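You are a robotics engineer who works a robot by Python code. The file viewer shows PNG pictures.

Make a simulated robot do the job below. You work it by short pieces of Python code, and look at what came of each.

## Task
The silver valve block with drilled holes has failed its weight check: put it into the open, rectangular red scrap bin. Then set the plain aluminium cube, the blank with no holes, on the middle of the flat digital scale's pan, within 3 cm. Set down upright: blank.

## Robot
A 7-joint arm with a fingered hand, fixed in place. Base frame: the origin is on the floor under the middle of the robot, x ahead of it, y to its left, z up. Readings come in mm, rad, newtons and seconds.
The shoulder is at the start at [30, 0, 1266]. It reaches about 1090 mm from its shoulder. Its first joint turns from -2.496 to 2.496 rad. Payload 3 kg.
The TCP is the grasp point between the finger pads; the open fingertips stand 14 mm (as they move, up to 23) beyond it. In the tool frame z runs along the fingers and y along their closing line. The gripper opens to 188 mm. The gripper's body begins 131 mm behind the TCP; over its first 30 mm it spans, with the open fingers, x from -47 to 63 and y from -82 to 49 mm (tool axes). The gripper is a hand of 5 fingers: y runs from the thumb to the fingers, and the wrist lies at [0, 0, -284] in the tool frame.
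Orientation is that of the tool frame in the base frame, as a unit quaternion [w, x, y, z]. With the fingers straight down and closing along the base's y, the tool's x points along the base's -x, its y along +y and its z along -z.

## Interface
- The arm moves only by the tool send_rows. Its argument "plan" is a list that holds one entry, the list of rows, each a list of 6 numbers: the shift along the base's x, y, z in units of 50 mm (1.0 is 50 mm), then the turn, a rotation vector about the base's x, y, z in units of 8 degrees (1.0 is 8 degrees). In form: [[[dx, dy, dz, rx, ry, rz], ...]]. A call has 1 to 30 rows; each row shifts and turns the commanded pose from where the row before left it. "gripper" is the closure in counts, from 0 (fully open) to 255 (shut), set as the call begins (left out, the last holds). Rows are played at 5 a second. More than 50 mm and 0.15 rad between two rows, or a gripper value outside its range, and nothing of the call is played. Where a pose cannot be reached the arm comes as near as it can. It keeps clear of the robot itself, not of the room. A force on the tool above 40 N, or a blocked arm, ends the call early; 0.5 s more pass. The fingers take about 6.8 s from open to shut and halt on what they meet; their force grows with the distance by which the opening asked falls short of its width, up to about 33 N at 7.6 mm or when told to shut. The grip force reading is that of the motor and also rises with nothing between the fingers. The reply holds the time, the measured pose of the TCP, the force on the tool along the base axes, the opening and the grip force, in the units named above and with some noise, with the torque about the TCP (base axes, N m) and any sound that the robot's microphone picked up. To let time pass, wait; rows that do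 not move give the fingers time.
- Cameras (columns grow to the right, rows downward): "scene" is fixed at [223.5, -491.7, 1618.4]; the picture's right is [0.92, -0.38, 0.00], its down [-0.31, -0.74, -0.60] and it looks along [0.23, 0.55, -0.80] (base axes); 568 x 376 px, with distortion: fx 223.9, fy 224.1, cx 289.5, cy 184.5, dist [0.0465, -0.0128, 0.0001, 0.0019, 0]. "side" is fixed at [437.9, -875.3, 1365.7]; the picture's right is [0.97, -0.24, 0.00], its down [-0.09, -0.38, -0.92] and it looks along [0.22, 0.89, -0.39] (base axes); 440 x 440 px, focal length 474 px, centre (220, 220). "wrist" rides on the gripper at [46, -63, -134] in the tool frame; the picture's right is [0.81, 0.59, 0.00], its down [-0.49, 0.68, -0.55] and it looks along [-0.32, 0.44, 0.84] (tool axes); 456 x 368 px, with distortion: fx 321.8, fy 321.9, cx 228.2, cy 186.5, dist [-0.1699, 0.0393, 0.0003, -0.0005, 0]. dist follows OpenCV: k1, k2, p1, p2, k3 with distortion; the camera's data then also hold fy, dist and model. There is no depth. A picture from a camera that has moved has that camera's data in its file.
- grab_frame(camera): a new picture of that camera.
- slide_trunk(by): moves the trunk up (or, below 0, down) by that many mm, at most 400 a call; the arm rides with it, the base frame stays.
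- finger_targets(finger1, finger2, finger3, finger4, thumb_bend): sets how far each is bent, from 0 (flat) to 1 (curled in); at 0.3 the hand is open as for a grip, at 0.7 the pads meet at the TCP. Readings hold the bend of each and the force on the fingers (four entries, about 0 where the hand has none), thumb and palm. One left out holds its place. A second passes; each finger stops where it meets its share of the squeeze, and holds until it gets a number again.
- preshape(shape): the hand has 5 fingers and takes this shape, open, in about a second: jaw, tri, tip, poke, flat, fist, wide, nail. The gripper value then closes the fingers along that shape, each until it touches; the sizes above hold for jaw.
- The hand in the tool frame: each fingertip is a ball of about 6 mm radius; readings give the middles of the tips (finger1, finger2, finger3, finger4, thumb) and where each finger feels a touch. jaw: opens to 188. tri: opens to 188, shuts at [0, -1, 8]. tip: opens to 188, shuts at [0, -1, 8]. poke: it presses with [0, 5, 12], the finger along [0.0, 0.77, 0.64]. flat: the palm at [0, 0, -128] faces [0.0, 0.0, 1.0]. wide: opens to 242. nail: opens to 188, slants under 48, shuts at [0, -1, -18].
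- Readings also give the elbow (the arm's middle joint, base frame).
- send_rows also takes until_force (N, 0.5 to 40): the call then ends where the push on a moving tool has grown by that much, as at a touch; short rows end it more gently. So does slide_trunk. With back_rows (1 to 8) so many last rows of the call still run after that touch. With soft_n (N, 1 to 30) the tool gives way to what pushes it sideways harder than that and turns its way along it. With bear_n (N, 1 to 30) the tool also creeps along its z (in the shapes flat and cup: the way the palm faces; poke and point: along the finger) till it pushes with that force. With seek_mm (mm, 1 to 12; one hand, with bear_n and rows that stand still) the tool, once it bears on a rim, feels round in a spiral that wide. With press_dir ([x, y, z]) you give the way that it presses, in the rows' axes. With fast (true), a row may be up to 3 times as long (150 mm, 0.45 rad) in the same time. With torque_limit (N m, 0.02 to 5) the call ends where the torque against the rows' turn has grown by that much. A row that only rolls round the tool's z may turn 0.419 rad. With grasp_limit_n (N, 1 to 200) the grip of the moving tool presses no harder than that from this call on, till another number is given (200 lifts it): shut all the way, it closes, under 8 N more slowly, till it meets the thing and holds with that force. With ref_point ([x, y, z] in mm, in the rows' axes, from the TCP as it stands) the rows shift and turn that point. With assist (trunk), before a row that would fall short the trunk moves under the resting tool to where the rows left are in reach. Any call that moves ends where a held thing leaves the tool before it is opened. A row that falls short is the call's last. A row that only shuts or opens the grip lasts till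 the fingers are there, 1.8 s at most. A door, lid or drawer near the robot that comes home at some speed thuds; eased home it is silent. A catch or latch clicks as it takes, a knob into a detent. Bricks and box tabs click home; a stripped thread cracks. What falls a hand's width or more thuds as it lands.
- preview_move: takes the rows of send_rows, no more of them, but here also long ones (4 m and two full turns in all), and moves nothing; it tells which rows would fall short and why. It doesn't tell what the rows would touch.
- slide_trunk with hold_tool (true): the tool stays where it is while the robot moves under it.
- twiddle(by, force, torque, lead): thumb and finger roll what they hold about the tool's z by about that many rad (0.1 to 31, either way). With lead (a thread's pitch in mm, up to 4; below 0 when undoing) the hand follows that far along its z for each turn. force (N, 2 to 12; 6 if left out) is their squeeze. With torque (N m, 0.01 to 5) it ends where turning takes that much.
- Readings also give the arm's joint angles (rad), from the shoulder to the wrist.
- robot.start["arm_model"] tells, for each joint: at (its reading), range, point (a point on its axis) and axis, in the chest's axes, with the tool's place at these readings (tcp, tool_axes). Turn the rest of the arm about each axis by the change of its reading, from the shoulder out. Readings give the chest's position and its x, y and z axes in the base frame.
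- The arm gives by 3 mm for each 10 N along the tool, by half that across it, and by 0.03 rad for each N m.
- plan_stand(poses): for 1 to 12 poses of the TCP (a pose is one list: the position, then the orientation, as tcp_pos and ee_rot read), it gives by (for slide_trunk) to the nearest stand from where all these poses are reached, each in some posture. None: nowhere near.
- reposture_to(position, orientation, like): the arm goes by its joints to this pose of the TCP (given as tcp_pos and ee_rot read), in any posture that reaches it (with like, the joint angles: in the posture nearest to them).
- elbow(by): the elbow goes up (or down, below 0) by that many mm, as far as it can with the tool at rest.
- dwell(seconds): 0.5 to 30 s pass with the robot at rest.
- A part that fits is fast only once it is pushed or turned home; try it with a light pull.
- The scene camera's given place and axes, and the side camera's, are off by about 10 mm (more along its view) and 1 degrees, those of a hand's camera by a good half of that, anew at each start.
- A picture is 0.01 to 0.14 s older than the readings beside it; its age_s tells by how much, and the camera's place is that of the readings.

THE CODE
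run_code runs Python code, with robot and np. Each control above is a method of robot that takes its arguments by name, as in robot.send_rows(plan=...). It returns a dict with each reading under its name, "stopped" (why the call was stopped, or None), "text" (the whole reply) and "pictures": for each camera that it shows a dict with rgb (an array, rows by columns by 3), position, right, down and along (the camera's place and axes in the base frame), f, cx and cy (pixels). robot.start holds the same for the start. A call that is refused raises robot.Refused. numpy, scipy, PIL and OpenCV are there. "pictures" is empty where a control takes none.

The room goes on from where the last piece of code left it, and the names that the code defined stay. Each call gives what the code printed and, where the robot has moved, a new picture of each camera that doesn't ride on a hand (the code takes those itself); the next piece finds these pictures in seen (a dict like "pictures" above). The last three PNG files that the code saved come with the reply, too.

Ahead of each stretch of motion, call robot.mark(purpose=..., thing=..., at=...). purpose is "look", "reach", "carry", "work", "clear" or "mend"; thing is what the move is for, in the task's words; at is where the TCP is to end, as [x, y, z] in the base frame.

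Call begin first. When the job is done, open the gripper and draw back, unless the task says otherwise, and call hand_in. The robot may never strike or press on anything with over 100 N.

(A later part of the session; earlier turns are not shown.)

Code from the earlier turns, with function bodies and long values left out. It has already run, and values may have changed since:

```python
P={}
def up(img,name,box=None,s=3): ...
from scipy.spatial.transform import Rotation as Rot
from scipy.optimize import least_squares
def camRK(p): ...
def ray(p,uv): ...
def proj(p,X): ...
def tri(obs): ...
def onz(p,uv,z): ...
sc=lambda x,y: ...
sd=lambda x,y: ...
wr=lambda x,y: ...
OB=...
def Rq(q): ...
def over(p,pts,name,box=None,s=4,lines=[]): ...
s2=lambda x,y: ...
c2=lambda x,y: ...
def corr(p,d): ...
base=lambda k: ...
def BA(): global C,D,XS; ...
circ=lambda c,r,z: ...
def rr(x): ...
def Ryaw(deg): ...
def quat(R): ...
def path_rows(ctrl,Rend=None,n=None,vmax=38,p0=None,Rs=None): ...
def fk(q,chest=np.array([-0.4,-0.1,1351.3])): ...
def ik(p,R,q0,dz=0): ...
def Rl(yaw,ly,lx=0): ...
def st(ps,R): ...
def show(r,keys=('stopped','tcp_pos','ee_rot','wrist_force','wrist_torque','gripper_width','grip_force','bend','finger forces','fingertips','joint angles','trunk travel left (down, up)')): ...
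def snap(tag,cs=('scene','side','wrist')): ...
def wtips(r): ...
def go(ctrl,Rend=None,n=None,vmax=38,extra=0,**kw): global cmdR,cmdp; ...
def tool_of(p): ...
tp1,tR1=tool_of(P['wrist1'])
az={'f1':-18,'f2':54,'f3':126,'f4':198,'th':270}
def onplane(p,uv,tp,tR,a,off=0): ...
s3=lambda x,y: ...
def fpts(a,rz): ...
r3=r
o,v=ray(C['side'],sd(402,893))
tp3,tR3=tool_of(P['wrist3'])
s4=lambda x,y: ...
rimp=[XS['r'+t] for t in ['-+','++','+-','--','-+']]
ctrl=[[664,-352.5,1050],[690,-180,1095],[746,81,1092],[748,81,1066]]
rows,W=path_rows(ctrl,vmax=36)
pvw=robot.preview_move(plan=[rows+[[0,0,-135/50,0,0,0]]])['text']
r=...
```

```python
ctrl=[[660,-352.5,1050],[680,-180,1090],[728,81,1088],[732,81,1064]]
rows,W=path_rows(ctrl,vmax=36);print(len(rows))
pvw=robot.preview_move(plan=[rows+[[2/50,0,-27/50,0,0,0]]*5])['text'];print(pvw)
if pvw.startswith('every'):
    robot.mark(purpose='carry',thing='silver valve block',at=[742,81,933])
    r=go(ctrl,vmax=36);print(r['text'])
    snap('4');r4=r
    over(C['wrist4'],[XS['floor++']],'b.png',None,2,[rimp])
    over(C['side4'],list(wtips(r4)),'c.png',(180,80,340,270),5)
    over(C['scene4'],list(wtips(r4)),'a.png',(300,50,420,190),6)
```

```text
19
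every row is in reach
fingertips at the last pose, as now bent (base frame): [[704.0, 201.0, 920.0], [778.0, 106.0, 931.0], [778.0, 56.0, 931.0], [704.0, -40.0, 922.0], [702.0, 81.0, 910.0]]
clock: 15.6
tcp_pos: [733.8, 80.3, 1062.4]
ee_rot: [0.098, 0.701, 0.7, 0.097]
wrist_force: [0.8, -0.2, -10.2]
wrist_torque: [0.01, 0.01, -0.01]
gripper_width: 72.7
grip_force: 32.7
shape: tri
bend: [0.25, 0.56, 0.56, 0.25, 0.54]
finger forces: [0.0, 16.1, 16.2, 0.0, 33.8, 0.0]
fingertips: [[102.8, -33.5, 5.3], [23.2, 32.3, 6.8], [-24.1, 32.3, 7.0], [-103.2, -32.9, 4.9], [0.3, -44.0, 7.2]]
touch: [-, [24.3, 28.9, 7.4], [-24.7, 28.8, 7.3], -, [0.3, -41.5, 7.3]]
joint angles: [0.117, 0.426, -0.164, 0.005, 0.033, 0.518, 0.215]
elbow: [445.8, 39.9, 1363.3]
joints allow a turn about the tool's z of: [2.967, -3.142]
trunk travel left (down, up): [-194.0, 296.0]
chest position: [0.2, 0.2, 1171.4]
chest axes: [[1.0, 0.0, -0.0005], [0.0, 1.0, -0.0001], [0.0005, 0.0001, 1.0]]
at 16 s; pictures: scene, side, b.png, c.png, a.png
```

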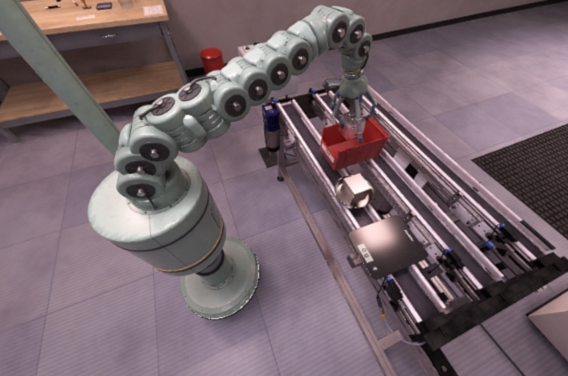

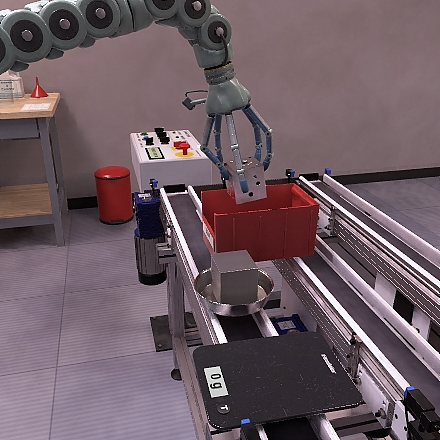

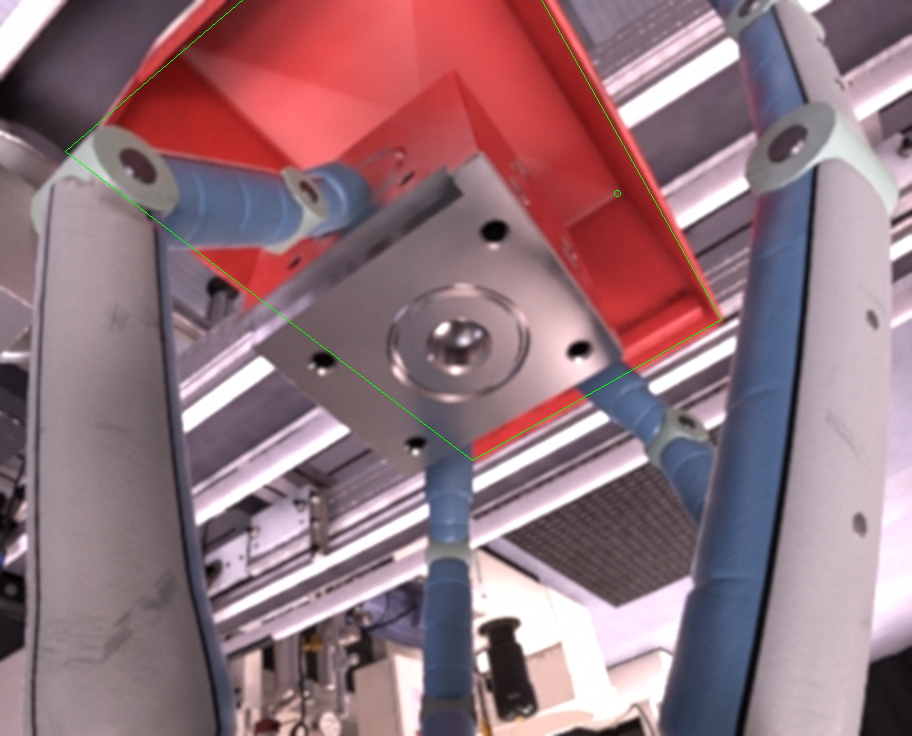

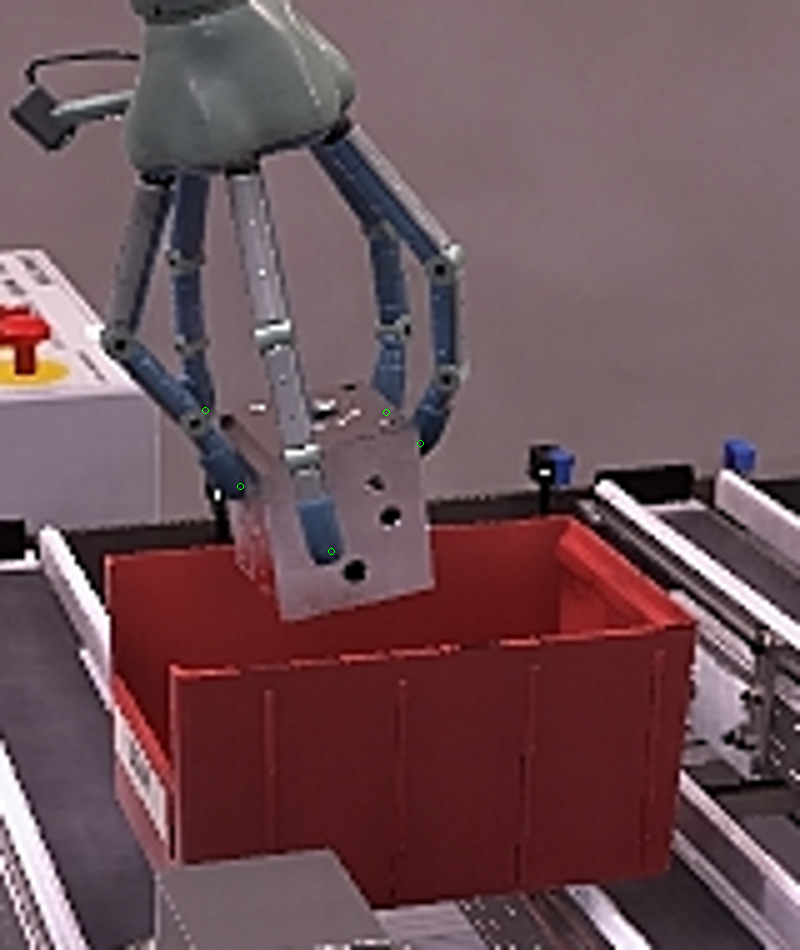

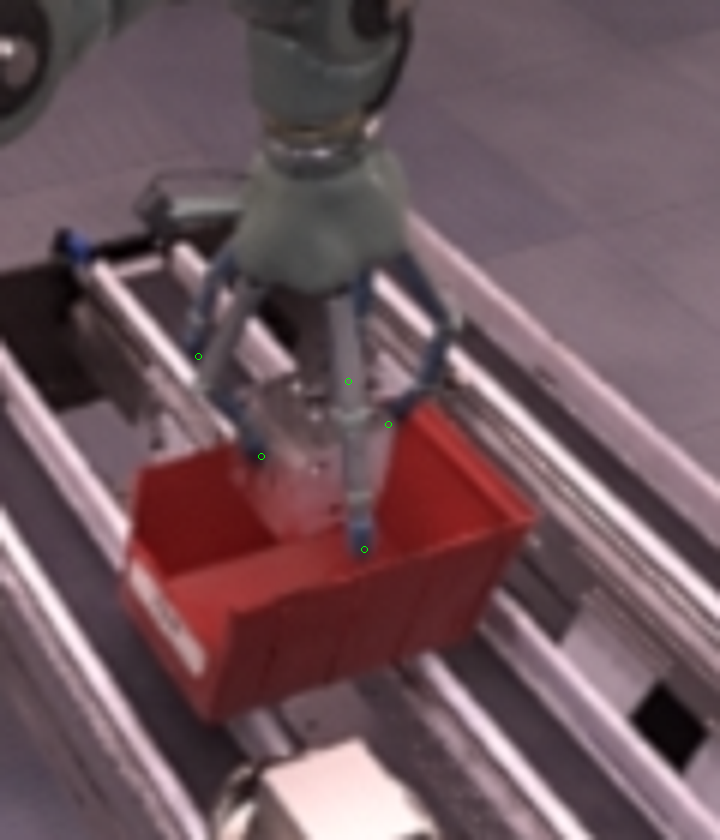

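```python
tp4,tR4=tool_of(P['wrist4']);print(tp4)
pts3={'h-+':(510,262),'h++':(588,365),'h+-':(424,459),'h--':(332,391),'vc':(470,365),'v-+':(499,183)}
pts4={'h-+':(494,232),'h++':(579,350),'h+-':(416,445),'h--':(321,361),'vc':(459,342),'v-+':(478,154)}
M=np.array([onz(C['wrist3'],wr(*pts3[k]),955) for k in pts3]+[onz(C['wrist3'],wr(445,67),885)])
U=np.array([wr(*pts4[k]) for k in pts3]+[wr(455,71)])
Ms=np.array([[631.2,-388.5,883],[699,-388.5,883]]);s5=lambda x,y:(180+x/5-.5,80+y/5-.5)
Us=np.array([s5(284,621),s5(434,588)])
c0=np.array([665,-352,919])
def tf(x,X): return Rot.from_rotvec(x[3:]).apply(X-c0)+x[:3]
o=least_squares(lambda x:np.r_[(proj(C['wrist4'],tf(x,M))-U).ravel(),0.5*(proj(C['side4'],tf(x,Ms))-Us).ravel()],[730,81,1040,0,0,0])
print(o.x[:3],np.degrees(o.x[3:]),o.fun)
cs=np.array([[x,y,z] for x in (630,699) for y in (-388,-316) for z in (883,955)])
print(tf(o.x,cs)-tp4)
t4=np.array(r4['fingertips'])@tR4.T+tp4
print('tips in block frame',Rot.from_rotvec(o.x[3:]).inv().apply(t4-o.x[:3])+c0)
print('before',np.array(r3['fingertips'])@tR3.T+tp3)
print('floor',tri([(C['wrist4'],wr(618,201)),(C['wrist1'],wr(379,526)),(C['scene'],sc(357,234))]))
for u in [(722,319),(548,0),(630,150),(472,461),(240,290),(190,252)]: print(onz(C['wrist4'],wr(*u),990))
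```

```text
[ 733.48   82.   1063.06]
[ 733.19   82.36 1035.08] [ 1.19 -7.64  0.37] [-0.44  0.95 -0.41  0.65 -0.06 -0.49  1.24  0.11 -0.42  0.29  0.29 -1.34
 -0.29 -0.18  0.2  -0.29  0.08 -0.38]
[[-29.91 -35.05 -69.04]
 [-39.48 -36.57   2.31]
 [-30.48  36.94 -67.58]
 [-40.05  35.41   3.77]
 [ 38.47 -34.69 -59.86]
 [ 28.9  -36.22  11.49]
 [ 37.9   37.29 -58.4 ]
 [ 28.33  35.77  12.95]]
tips in block frame [[ 637.14 -249.06  934.55]
 [ 702.07 -328.82  944.1 ]
 [ 701.85 -376.11  944.87]
 [ 636.61 -455.01  939.27]
 [ 626.49 -351.55  933.28]]
before [[ 629.6  -230.96  932.72]
 [ 702.83 -327.73  943.53]
 [ 703.44 -377.43  943.25]
 [ 628.83 -472.86  932.72]
 [ 627.14 -351.85  921.24]]
floor (array([870.46, 142.69, 878.58]), [np.float64(2.6), np.float64(1.0), np.float64(1.7)])
[878.84 153.61 990.  ]
[705.82 152.89 990.  ]
[768.9  151.93 990.  ]
[879.66   8.14 990.  ]
[722.17   6.15 990.  ]
[698.2   6.  990. ]
at 16 s; pictures: none, as the robot has not moved
```

```python
ok=None
for ly,x in [(8.5,724),(8.5,720),(9,720),(10,722),(11,724)]:
    rows,W=path_rows([[x,80,953]],Rl(-90,ly),vmax=22)
    t=robot.preview_move(plan=[rows+[[0,0,-4/50,0,0,0]]*5])['text'];print(ly,x,len(rows),t[:150])
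    if t.startswith('every'): ok=(ly,x);break
if ok:
    ly,x=ok
    robot.mark(purpose='carry',thing='silver valve block',at=[x,80,940])
    r=go([[x,80,953]],Rl(-90,ly),vmax=22);show(r)
    if not r['stopped'] and r['wrist_force'][2]<-7:
        r=robot.send_rows(plan=[[[0,0,-3/50,0,0,0]]*7],until_force=5);print(r['text'])
        cmdp=np.array(r['tcp_pos'],float)
    snap('5');r5=r
    over(C['wrist5'],[XS['floor++']],'b.png',None,2)
    over(C['side5'],list(wtips(r5)),'c.png',(180,110,340,290),5)
    over(C['scene5'],list(wtips(r5)),'a.png',(300,70,420,190),6)
```

```text
8.5 724 7 every row is in reach
fingertips at the last pose, as now bent (base frame): [[693.0, 183.0, 921.0], [757.0, 104.0, 930.0], [757.0, 56.0, 930.0], [692
stopped : None
tcp_pos : [724.8, 80.1, 953.5]
ee_rot : [0.054, 0.704, 0.706, 0.055]
wrist_force : [-0.4, -0.9, -8.9]
wrist_torque : [0.02, -0.07, -0.01]
gripper_width : 72.9
grip_force : 33.1
bend : [0.25, 0.56, 0.56, 0.25, 0.54]
finger forces : [0.1, 16.1, 17.0, 0.0, 33.6, 0.1]
fingertips : [[102.8, -33.5, 5.3], [23.2, 32.3, 6.8], [-24.1, 32.3, 7.0], [-103.2, -32.9, 4.9], [0.3, -44.0, 7.2]]
joint angles : [-0.12, 0.555, -0.002, -0.12, -0.019, 0.602, 0.119]
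trunk travel left (down, up) : [-194.0, 296.0]
clock: 20.0
tcp_pos: [723.4, 79.8, 933.4]
ee_rot: [0.052, 0.706, 0.705, 0.052]
wrist_force: [-0.9, -0.7, -8.5]
wrist_torque: [0.02, 0.03, -0.02]
gripper_width: 72.8
grip_force: 32.6
shape: tri
bend: [0.25, 0.56, 0.56, 0.25, 0.53]
finger forces: [0.1, 17.0, 17.4, 0.0, 34.5, 0.1]
fingertips: [[102.8, -33.5, 5.3], [22.8, 31.8, 6.1], [-23.0, 32.3, 6.9], [-103.2, -32.9, 4.9], [0.3, -44.0, 7.2]]
touch: [-, [23.1, 29.1, 7.5], [-23.4, 30.0, 6.7], -, [0.4, -41.2, 7.0]]
joint angles: [-0.075, 0.55, -0.035, -0.098, -0.028, 0.578, 0.138]
elbow: [476.1, 54.0, 1240.0]
joints allow a turn about the tool's z of: [2.793, -3.142]
trunk travel left (down, up): [-177.0, 313.0]
chest position: [0.0, 0.5, 1154.9]
chest axes: [[1.0, 0.0, -0.0005], [0.0, 1.0, -0.0001], [0.0005, 0.0001, 1.0]]
stopped in row 7: the force on the tool changed by as much as was asked; the commanded pose now lies on the row's line, as far along as the tool got
at 20 s; pictures: scene, side, b.png, c.png, a.png
```

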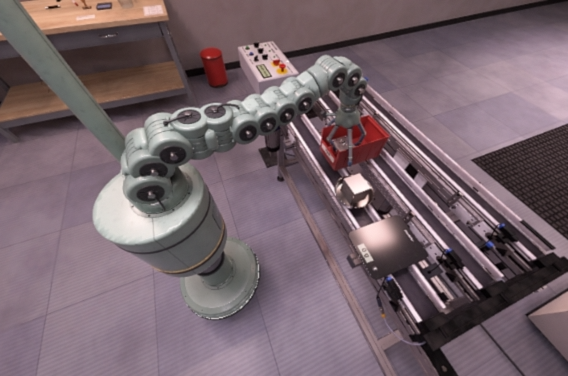

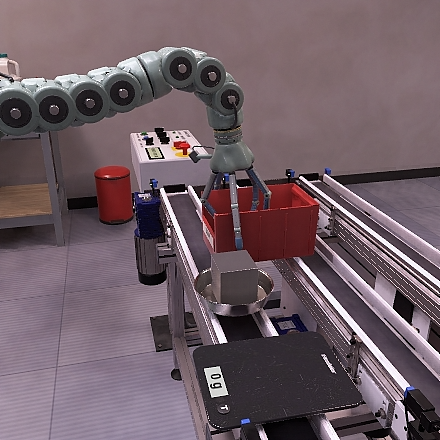

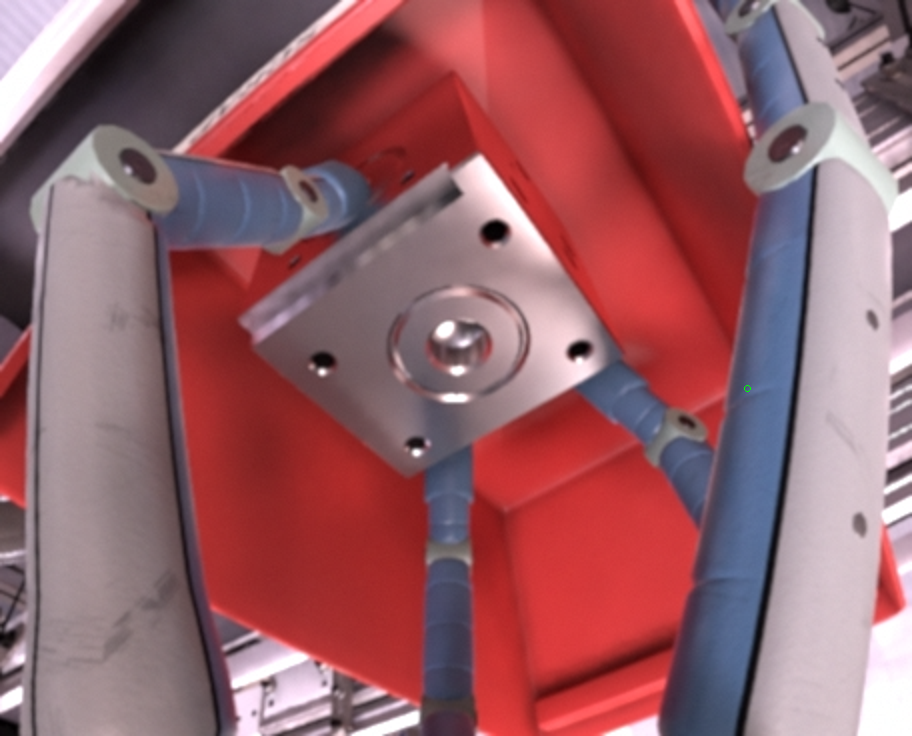

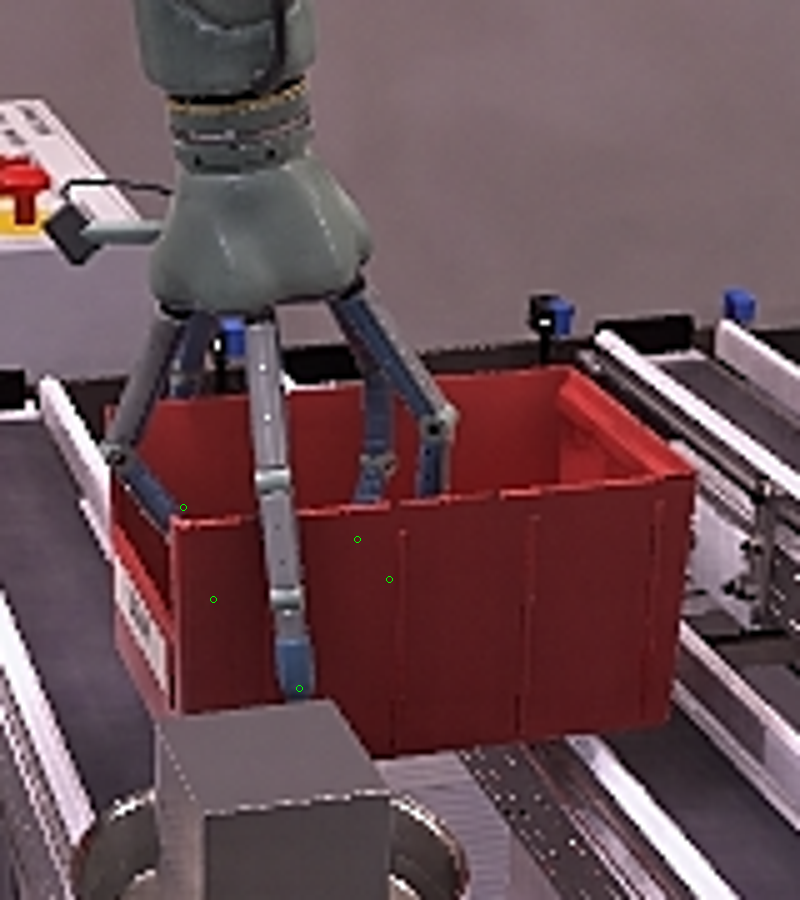

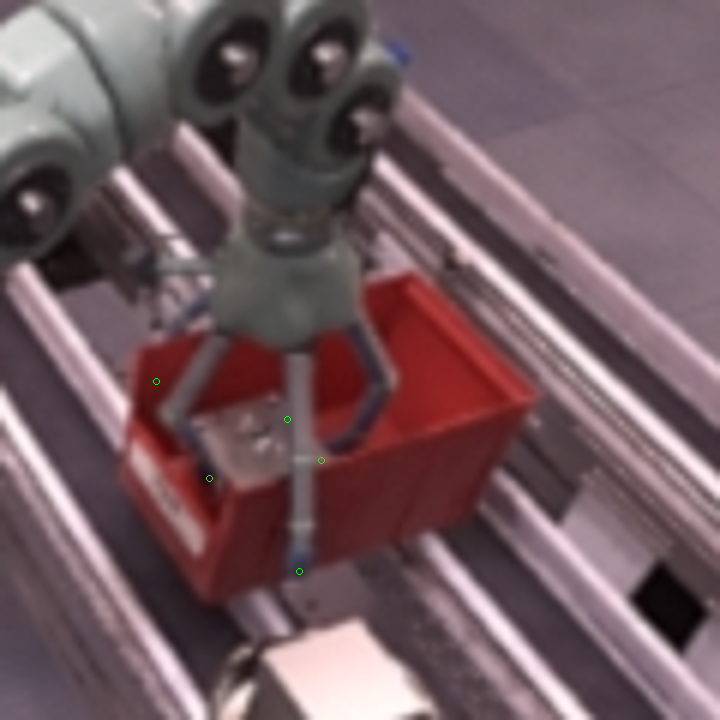

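```python
robot.mark(purpose='clear',thing='silver valve block',at=[722,80,1040])
r=robot.send_rows(plan=[[[0]*6]],gripper=125);print(r['text'])
snap('6',['wrist']);r6=r
over(C['wrist6'],[],'b.png',None,2)
print(tool_of(P['wrist6'])[0])
```

```text
clock: 21.5
tcp_pos: [723.4, 79.8, 933.2]
ee_rot: [0.053, 0.706, 0.705, 0.053]
wrist_force: [-0.4, -0.7, 0.2]
mean force: [0.44, 0.03, -1.63]
wrist_torque: [-0.01, 0.04, 0.03]
gripper_width: 96.0
grip_force: 0.0
shape: tri
bend: [0.0, 0.5, 0.5, 0.02, 0.49]
finger forces: [0.0, 0.1, 0.0, 0.0, 0.0, 0.0]
fingertips: [[137.6, -44.5, -18.2], [32.6, 43.8, 7.4], [-32.2, 43.9, 7.1], [-131.9, -42.4, -13.3], [-0.2, -54.1, 7.2]]
joint angles: [-0.152, 0.541, 0.019, -0.082, -0.016, 0.567, 0.11]
elbow: [473.9, 54.9, 1243.0]
joints allow a turn about the tool's z of: [2.793, -3.142]
trunk travel left (down, up): [-177.0, 313.0]
chest position: [-0.5, 0.4, 1154.7]
chest axes: [[1.0, 0.0, 0.0], [0.0, 1.0, 0.0], [0.0, 0.0, 1.0]]
[723.79  79.91 933.06]
at 21 s; pictures: scene, side, b.png
```

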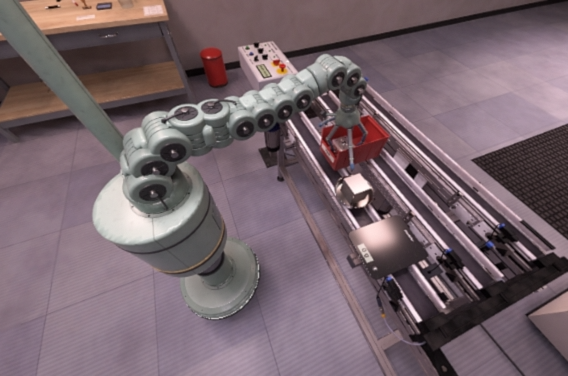

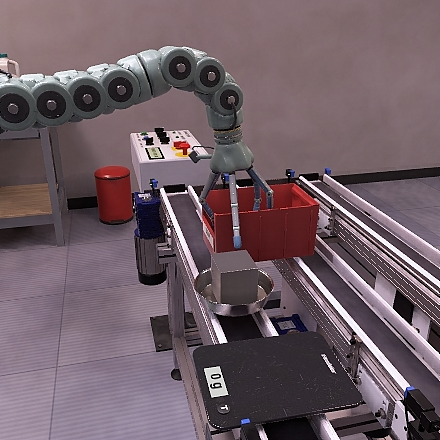

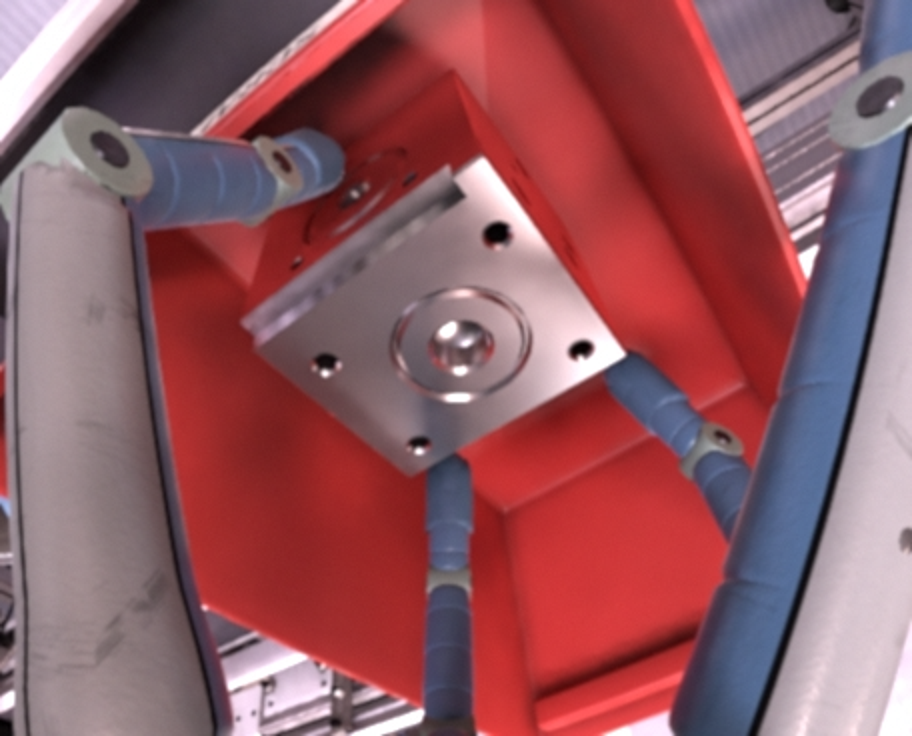

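```python
zs=882
edge=[('wrist2',wr(*u)) for u in [(84,55),(110,8),(560,10),(600,80),(640,160),(640,205),(600,236),(215,195),(270,245)]]+[('wrist3',wr(*u)) for u in [(622,5),(680,135),(712,215),(700,262),(620,308),(190,340),(225,362)]]+[('side',sd(*u)) for u in [(92,740),(155,1000),(210,1030),(750,940),(770,910),(630,675),(130,703),(330,678)]]
for c,uv in edge: print(c,onz(C[c],uv,zs))
cmdp=np.array([723.8,80,933.2]);cmdR=Rl(-90,8.5)
def hand_pts(r=60):
    g=[[40,-130],[80,-76],[r+10,-27],[r,8]];i=[[40,-130],[86,-79],[144,-17]]
    return np.vstack([fpts(az[k],g) for k in ('f2','f3','th')]+[fpts(az[k],i) for k in ('f1','f4')])
boxes={'w-':([645,6,866],[880,11,990]),'w+':([645,148,866],[880,153,990]),'wb':([868,6,866],[880,153,990]),'wf':([643,6,866],[652,153,930]),'valve':([686,44,869],[756,117,942]),'blank':([615,-164,880],[685,-91,953])}
def clear(p,R,H):
    X=H@R.T+p
    return {k:round(float(np.min(np.linalg.norm(np.maximum(0,np.maximum(np.array(a)-X,X-np.array(b))),axis=1))-7)) for k,(a,b) in boxes.items()}
def rows_late_turn(ctrl,Rend,n,k0):
    rows,W=path_rows(ctrl,None,n);rows=np.array(rows)
    m=n-k0;u=(np.arange(m)+.5)/m;v=np.sin(np.pi/2*np.minimum(1,np.minimum(u,1-u)/0.2));v/=v.sum()
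    rows[k0:,3:]=np.outer(v,Rot.from_matrix(Rend@cmdR.T).as_rotvec())/np.radians(8)
    return rows,W
Rb=Rl(0,15)
rowsB,WB=rows_late_turn([[722,80,1040],[700,30,1075],[640,-123,1065],[642,-123,1005]],Rb,19,5)
print(np.linalg.norm(rowsB[:,3:],axis=1).max()*np.radians(8))
R=cmdR
for i,w in enumerate(WB[1:]):
    R=Rot.from_rotvec(rowsB[i,3:]*np.radians(8)).as_matrix()@R;print(w,clear(w,R,hand_pts(54 if i<2 else 64)))
wp=[[642,-123,1005],[648,-123,935],[645,-130,1000],[655,-340,990],[657,-342,930]]
print(robot.preview_move(plan=[rowsB.tolist()+[list((np.array(b)-a)/50)+[0,0,0] for a,b in zip(wp,wp[1:])]])['text'])
```

```text
wrist2 [ 542.6  -418.11  882.  ]
wrist2 [ 538.36 -396.98  882.  ]
wrist2 [ 646.6  -266.21  882.  ]
wrist2 [ 682.85 -266.23  882.  ]
wrist2 [ 730.17 -267.77  882.  ]
wrist2 [ 753.57 -278.15  882.  ]
wrist2 [ 756.74 -303.13  882.  ]
wrist2 [ 617.89 -427.31  882.  ]
wrist2 [ 652.63 -428.66  882.  ]
wrist3 [ 647.78 -265.37  882.  ]
wrist3 [ 697.97 -266.81  882.  ]
wrist3 [ 736.95 -268.27  882.  ]
wrist3 [ 755.35 -279.95  882.  ]
wrist3 [ 754.45 -316.31  882.  ]
wrist3 [ 652.09 -449.39  882.  ]
wrist3 [ 668.59 -448.77  882.  ]
side [ 542.16 -281.42  882.  ]
side [ 537.78 -413.2   882.  ]
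side [ 552.14 -429.45  882.  ]
side [ 737.84 -437.17  882.  ]
side [ 751.28 -426.46  882.  ]
side [ 761.65 -295.82  882.  ]
side [ 561.07 -263.06  882.  ]
side [ 643.04 -267.57  882.  ]
0.13098527436046603
[723.74  79.99 936.52] {'w-': 12, 'w+': 13, 'wb': 87, 'wf': 7, 'valve': 5, 'blank': 27}
[723.54  79.9  946.24] {'w-': 19, 'w+': 19, 'wb': 89, 'wf': 11, 'valve': 5, 'blank': 27}
[723.11  79.5  961.6 ] {'w-': 19, 'w+': 19, 'wb': 83, 'wf': 10, 'valve': 18, 'blank': 31}
[722.3   78.41 981.44] {'w-': 21, 'w+': 23, 'wb': 85, 'wf': 28, 'valve': 27, 'blank': 43}
[ 720.9    76.03 1004.14] {'w-': 24, 'w+': 30, 'wb': 89, 'wf': 50, 'valve': 45, 'blank': 61}
[ 718.53   71.41 1027.71] {'w-': 38, 'w+': 46, 'wb': 96, 'wf': 73, 'valve': 67, 'blank': 82}
[ 714.28   62.36 1049.62] {'w-': 53, 'w+': 65, 'wb': 107, 'wf': 95, 'valve': 89, 'blank': 104}
[ 706.44   44.37 1063.05] {'w-': 51, 'w+': 72, 'wb': 119, 'wf': 108, 'valve': 105, 'blank': 121}
[ 697.48   22.64 1068.61] {'w-': 55, 'w+': 82, 'wb': 128, 'wf': 114, 'valve': 117, 'blank': 125}
[ 688.5     0.3  1070.77] {'w-': 67, 'w+': 105, 'wb': 137, 'wf': 122, 'valve': 117, 'blank': 110}
[ 679.57  -22.18 1071.05] {'w-': 73, 'w+': 126, 'wb': 146, 'wf': 135, 'valve': 116, 'blank': 99}
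[ 670.72  -44.67 1070.12] {'w-': 66, 'w+': 142, 'wb': 157, 'wf': 129, 'valve': 117, 'blank': 94}
[ 661.98  -67.05 1067.4 ] {'w-': 62, 'w+': 159, 'wb': 168, 'wf': 123, 'valve': 120, 'blank': 92}
[ 653.68  -88.67 1060.71] {'w-': 61, 'w+': 176, 'wb': 179, 'wf': 117, 'valve': 127, 'blank': 87}
[ 646.95 -106.75 1048.62] {'w-': 62, 'w+': 191, 'wb': 188, 'wf': 111, 'valve': 132, 'blank': 76}
[ 643.15 -117.75 1032.67] {'w-': 67, 'w+': 201, 'wb': 192, 'wf': 104, 'valve': 135, 'blank': 63}
[ 641.96 -122.   1017.99] {'w-': 72, 'w+': 207, 'wb': 194, 'wf': 99, 'valve': 136, 'blank': 48}
[ 641.91 -122.94 1008.32] {'w-': 74, 'w+': 211, 'wb': 196, 'wf': 96, 'valve': 128, 'blank': 37}
[ 642. -123. 1005.] {'w-': 72, 'w+': 210, 'wb': 197, 'wf': 96, 'valve': 125, 'blank': 33}
would fall short: row 3, 4, 5, 6, 7 (row 3: the arm can't take that pose from this posture; short by 8.0 mm and 0.0 rad; another posture of the arm reaches the last pose; with assist the robot looks for a place from which the rows are in reach)
fingertips at the last pose, as now bent (base frame): [[520.0, -387.0, 912.0], [629.0, -298.0, 914.0], [690.0, -298.0, 932.0], [782.0, -385.0, 978.0], [660.0, -396.0, 924.0]]
at 21 s; pictures: scene, side
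```

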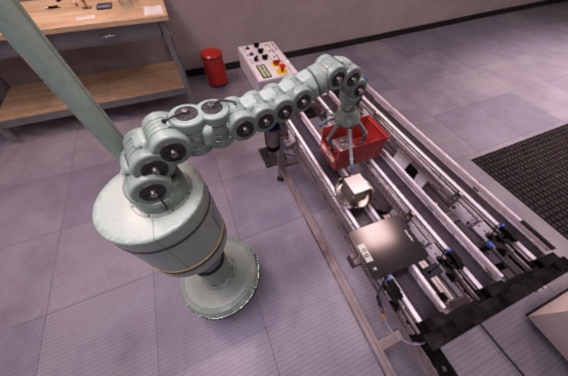

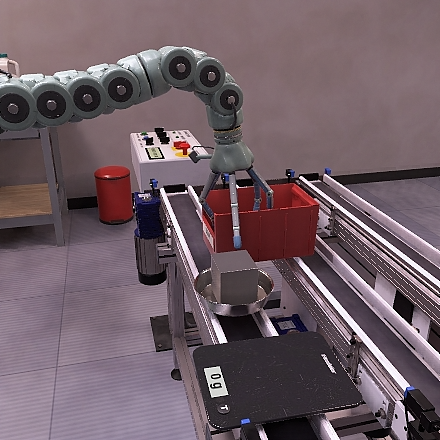

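```python
n=19
rowsB,WB=path_rows([[718,80,1035],[690,30,1062],[638,-123,1058],[641,-123,1005]],None,n);rowsB=np.array(rowsB)
def ramp(n,k0,k1,e=0.2):
    m=k1-k0;u=(np.arange(m)+.5)/m;v=np.sin(np.pi/2*np.minimum(1,np.minimum(u,1-u)/e));return np.r_[np.zeros(k0),np.cumsum(v)/v.sum(),np.ones(n-k1)]
Rs=[cmdR]+[Rl(-90+90*a,8.5+6.5*b) for a,b in zip(ramp(n,5,19),ramp(n,0,6,0.4))]
for i in range(n):
    rowsB[i,3:]=Rot.from_matrix(Rs[i+1]@Rs[i].T).as_rotvec()/np.radians(8)
cl=[clear(WB[i+1],Rs[i+1],hand_pts(min(62,58+3*i))) for i in range(n)]
print([min(c.items(),key=lambda t:t[1]) for c in cl])
t=robot.preview_move(plan=[rowsB.tolist()])['text'];print(t)
if t.startswith('every') and min(min(c.values()) for c in cl)>=3:
    robot.mark(purpose='reach',thing='plain aluminium cube (blank)',at=[648,-123,936])
    r=robot.send_rows(plan=[rowsB.tolist()],gripper=104);print(r['text'])
    cmdp=WB[-1];cmdR=Rs[-1]
    snap('7');r7=r
    over(C['wrist7'],[XS['b'+t] for t in ['-+','++','+-','--']],'b.png',None,2)
    over(C['side7'],list(wtips(r7)),'c.png',(140,170,330,350),5)
```

```text
[('wf', 3), ('wf', 3), ('wf', 8), ('w-', 22), ('w-', 26), ('w-', 39), ('w-', 44), ('w-', 36), ('w-', 39), ('w-', 54), ('w-', 66), ('w-', 58), ('w-', 55), ('w-', 55), ('w-', 60), ('blank', 60), ('blank', 47), ('blank', 37), ('blank', 33)]
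every row is in reach
fingertips at the last pose, as now bent (base frame): [[504.0, -168.0, 987.0], [613.0, -79.0, 989.0], [674.0, -79.0, 1007.0], [766.0, -166.0, 1052.0], [643.0, -177.0, 999.0]]
clock: 25.6
tcp_pos: [641.2, -123.9, 1005.4]
ee_rot: [0.13, 0.001, 0.991, 0.002]
wrist_force: [0.6, -0.2, -0.2]
wrist_torque: [0.02, -0.01, 0.02]
gripper_width: 111.1
grip_force: 0.2
shape: tri
bend: [0.0, 0.47, 0.47, 0.03, 0.47]
finger forces: [0.0, 0.0, 0.0, 0.1, 0.0, 0.0]
fingertips: [[137.6, -44.5, -18.2], [36.1, 49.9, 8.0], [-35.6, 48.6, 7.4], [-130.5, -41.3, -11.1], [-0.2, -62.6, 6.5]]
joint angles: [0.033, 0.286, 0.162, 0.26, -0.154, 0.323, -1.805]
elbow: [376.9, -90.6, 1408.0]
joints allow a turn about the tool's z of: [4.887, -1.222]
trunk travel left (down, up): [-177.0, 313.0]
chest position: [-0.5, 0.4, 1154.7]
chest axes: [[1.0, 0.0, 0.0], [0.0, 1.0, 0.0], [0.0, 0.0, 1.0]]
at 26 s; pictures: scene, side, b.png, c.png
```

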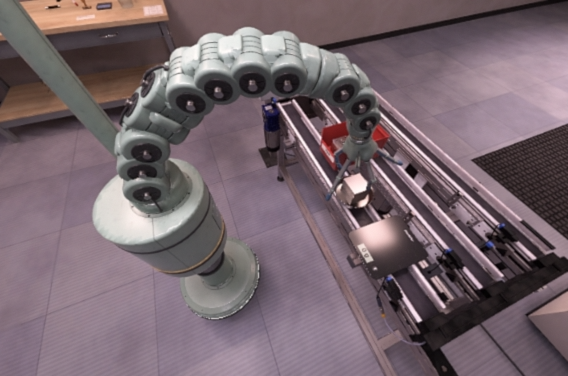

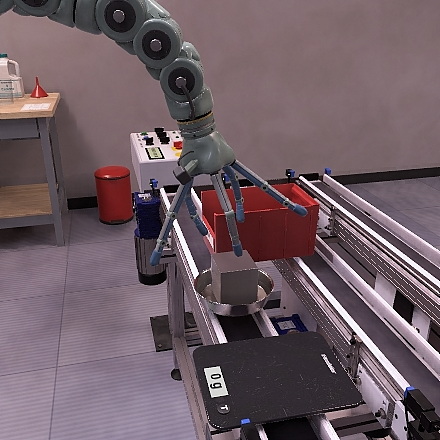

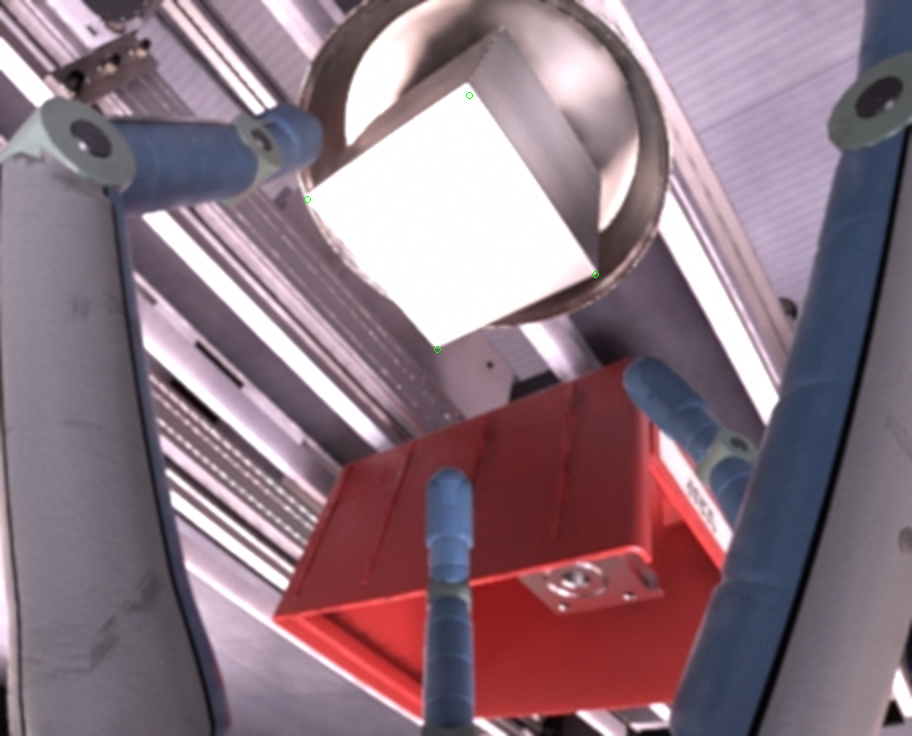

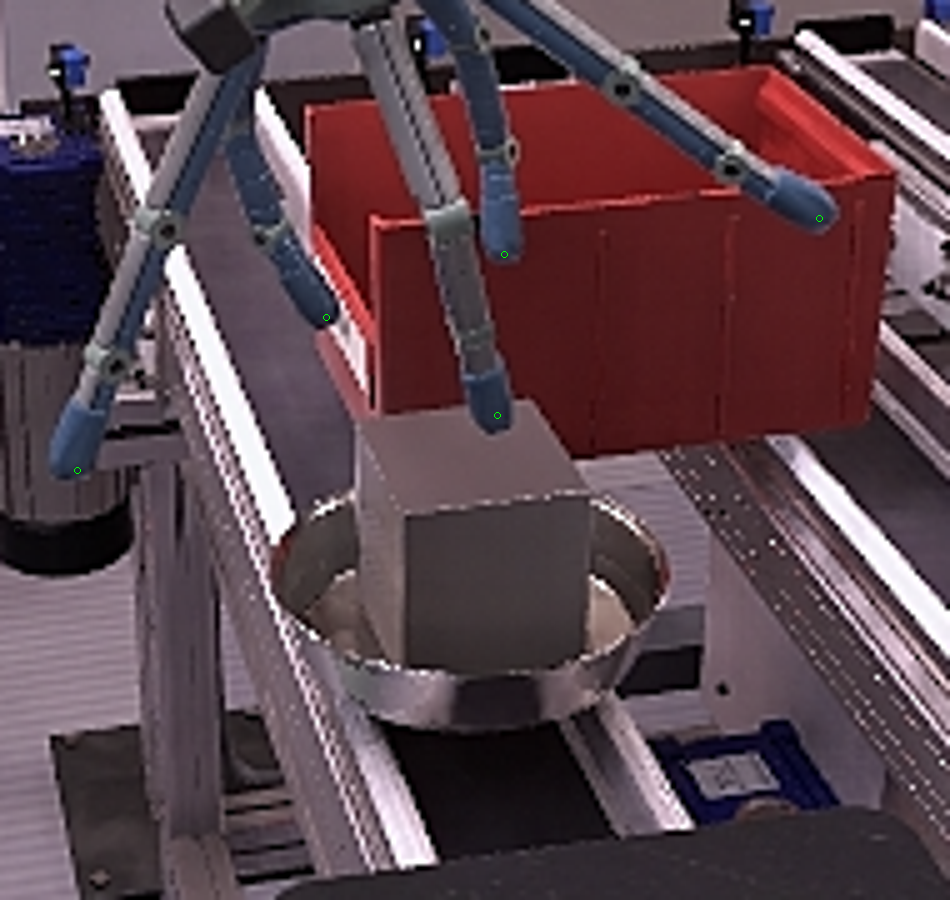

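```python
U7={'b--':(470,81),'b+-':(305,195),'b++':(436,348),'b-+':(597,268)}
for z in (950,953):
    Q=np.array([onz(C['wrist7'],wr(*u),z) for u in U7.values()]);print(Q,Q.mean(0))
for k,u in U7.items(): print(k,*tri([(C[c],uv) for c,uv in OB[k].items()]+[(C['wrist7'],wr(*u))]))
o,v=ray(C['wrist7'],wr(503,27));print('bottom',o+v*(615-o[0])/v[0])
print(tool_of(P['wrist7'])[0])
```

```text
[[ 614.57 -165.51  950.  ]
 [ 685.28 -166.41  950.  ]
 [ 686.04  -90.63  950.  ]
 [ 614.65  -92.32  950.  ]] [ 650.13 -128.72  950.  ]
[[ 613.57 -165.91  953.  ]
 [ 683.15 -166.8   953.  ]
 [ 683.89  -92.24  953.  ]
 [ 613.65  -93.9   953.  ]] [ 648.57 -129.71  953.  ]
b-- [ 614.43 -165.74  954.8 ] [np.float64(0.7), np.float64(1.1), np.float64(1.4)]
b+- [ 684.3  -165.33  952.27] [np.float64(1.9), np.float64(0.9), np.float64(0.5), np.float64(0.6), np.float64(1.4)]
b++ [684.27 -91.69 952.96] [np.float64(0.8), np.float64(0.1), np.float64(0.5), np.float64(1.2), np.float64(0.5)]
b-+ [615.22 -91.93 951.8 ] [np.float64(0.5), np.float64(0.9), np.float64(0.4), np.float64(0.9), np.float64(1.5)]
bottom [ 615.   -165.81  878.93]
[ 640.16 -123.25 1004.55]
at 26 s; pictures: none, as the robot has not moved
```

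```python
robot.mark(purpose='reach',thing='plain aluminium cube (blank)',at=[648,-124,936])
r=go([[647.8,-123.8,936]],vmax=20);show(r,('stopped','tcp_pos','wrist_force','finger forces'))
if not r['stopped'] and max(r['finger forces'])<1:
    r=robot.send_rows(plan=[[[0]*6]],gripper=255);print(r['text'])
snap('8');r8=r
over(C['wrist8'],[],'b.png',None,2)
over(C['side8'],list(wtips(r8)),'c.png',(140,170,330,350),5)
ctrlS=[[647,-124,1000],[649,-235,1003],[652,-345,998],[653,-345,950]]
rows,W=path_rows(ctrlS,vmax=30);print(W)
print(robot.preview_move(plan=[rows+[[0,0,-4/50,0,0,0]]*5])['text'])
```

```text
stopped : None
tcp_pos : [649.0, -123.1, 937.8]
wrist_force : [0.3, -0.6, -0.8]
finger forces : [0.1, 0.0, 0.0, 0.1, 0.0, 0.0]
clock: 29.0
tcp_pos: [648.9, -122.6, 937.5]
ee_rot: [0.131, 0.002, 0.991, 0.002]
wrist_force: [0.4, 2.9, -0.3]
mean force: [-0.14, 0.53, 0.09]
wrist_torque: [0.01, -0.03, -0.01]
gripper_width: 76.8
grip_force: 32.7
shape: tri
bend: [0.09, 0.56, 0.56, 0.09, 0.52]
finger forces: [0.0, 17.9, 18.4, 0.0, 34.1, 0.1]
fingertips: [[123.8, -39.9, -5.5], [24.6, 32.1, 7.0], [-23.5, 32.7, 6.9], [-124.1, -39.7, -6.3], [0.4, -48.3, 6.9]]
touch: [-, [24.6, 29.0, 6.0], [-23.8, 30.0, 6.8], -, [-0.7, -45.6, 6.8]]
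joint angles: [0.021, 0.328, 0.175, 0.267, -0.138, 0.272, -1.822]
elbow: [402.3, -92.5, 1362.5]
joints allow a turn about the tool's z of: [4.887, -1.047]
trunk travel left (down, up): [-177.0, 313.0]
chest position: [-0.4, 0.6, 1154.7]
chest axes: [[1.0, 0.0, -0.0001], [0.0, 1.0, -0.0001], [0.0001, 0.0001, 1.0]]
[[ 647.8  -123.8   936.  ]
 [ 647.73 -123.94  941.75]
 [ 647.56 -125.85  957.94]
 [ 647.44 -134.78  980.37]
 [ 647.63 -156.82  997.48]
 [ 648.1  -185.1  1001.64]
 [ 648.67 -213.84 1002.05]
 [ 649.3  -242.57 1001.91]
 [ 650.   -271.3  1001.23]
 [ 650.78 -299.97  999.61]
 [ 651.67 -326.52  990.36]
 [ 652.45 -341.38  971.64]
 [ 652.87 -344.79  955.74]
 [ 653.   -345.    950.  ]]
every row is in reach
fingertips at the last pose, as now bent (base frame): [[532.0, -385.0, 904.0], [632.0, -313.0, 918.0], [679.0, -312.0, 930.0], [772.0, -385.0, 969.0], [656.0, -393.0, 924.0]]
at 29 s; pictures: scene, side, b.png, c.png
```

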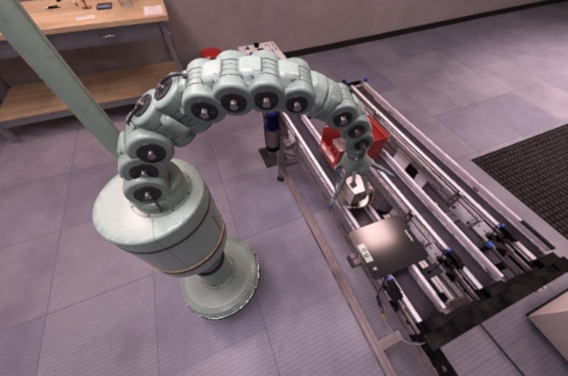

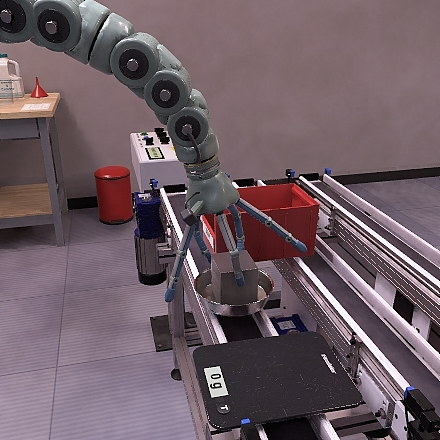

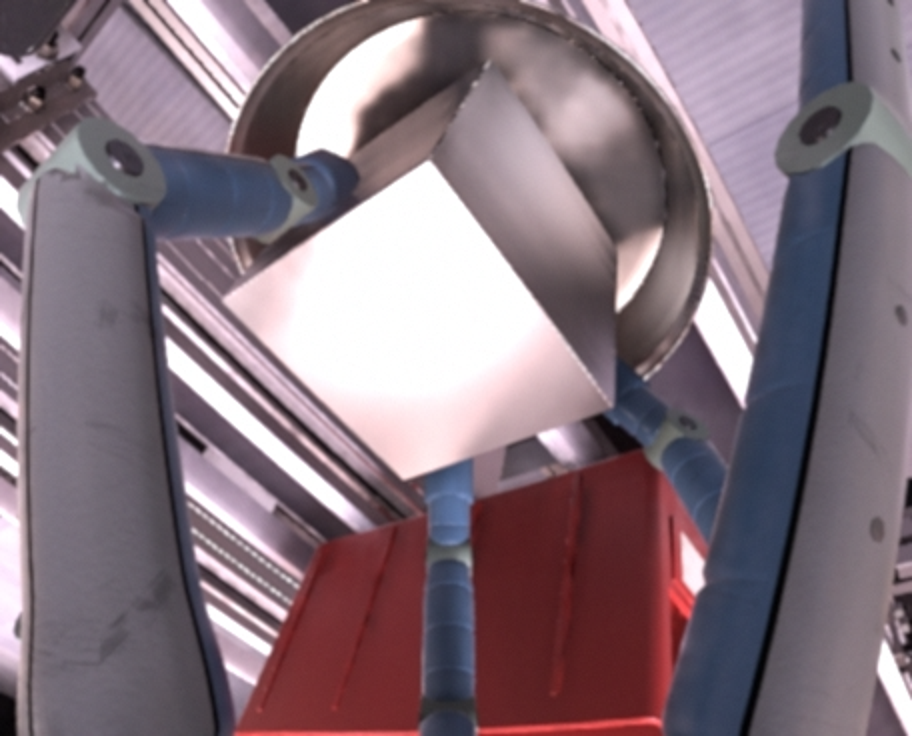

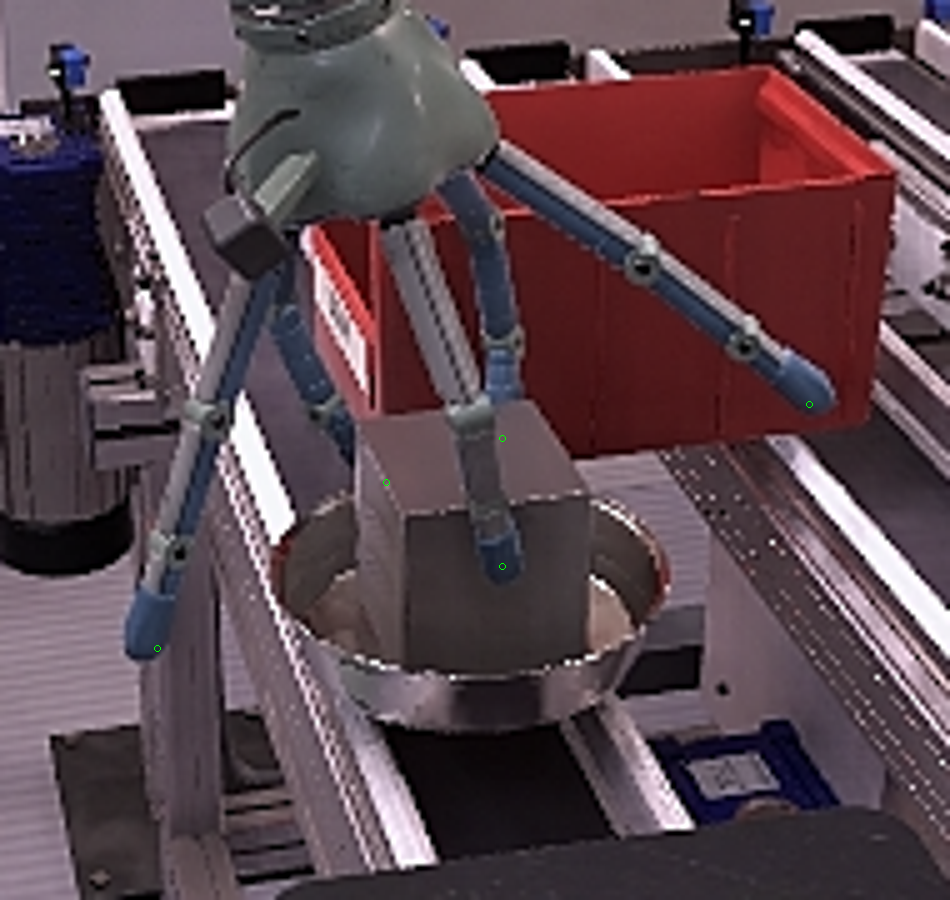

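```python
robot.mark(purpose='carry',thing='plain aluminium cube (blank)',at=[652,-344,940])
r=go([[647,-124,1005],[649,-235,1006],[651,-344,1000],[652,-344,953]],vmax=28);print(r['text'])
snap('9');r9=r
over(C['wrist9'],[XS['T'],XS['d3']],'b.png',None,2)
over(C['side9'],list(wtips(r9)),'c.png',(160,200,390,440),4)
```

```text
clock: 33.1
tcp_pos: [651.6, -345.4, 952.6]
ee_rot: [0.131, 0.002, 0.991, 0.0]
wrist_force: [0.9, 0.2, -9.9]
wrist_torque: [0.07, -0.01, 0.03]
gripper_width: 76.7
grip_force: 33.0
shape: tri
bend: [0.25, 0.56, 0.56, 0.25, 0.52]
finger forces: [0.0, 16.9, 17.6, 0.0, 34.5, 0.0]
fingertips: [[102.5, -33.3, 6.4], [23.2, 31.7, 6.8], [-22.7, 31.7, 6.9], [-101.9, -32.9, 5.6], [0.4, -48.3, 6.9]]
touch: [-, [23.1, 29.0, 7.2], [-24.3, 29.1, 6.9], -, [-0.7, -46.3, 7.7]]
joint angles: [0.267, 0.51, 0.211, -0.042, 0.152, 0.522, -2.243]
elbow: [408.6, -222.0, 1267.8]
joints allow a turn about the tool's z of: [5.236, -0.698]
trunk travel left (down, up): [-185.0, 305.0]
chest position: [0.1, 0.1, 1154.7]
chest axes: [[1.0, 0.0, -0.0005], [0.0, 1.0, 0.0003], [0.0005, -0.0003, 1.0]]
at 33 s; pictures: scene, side, b.png, c.png
```

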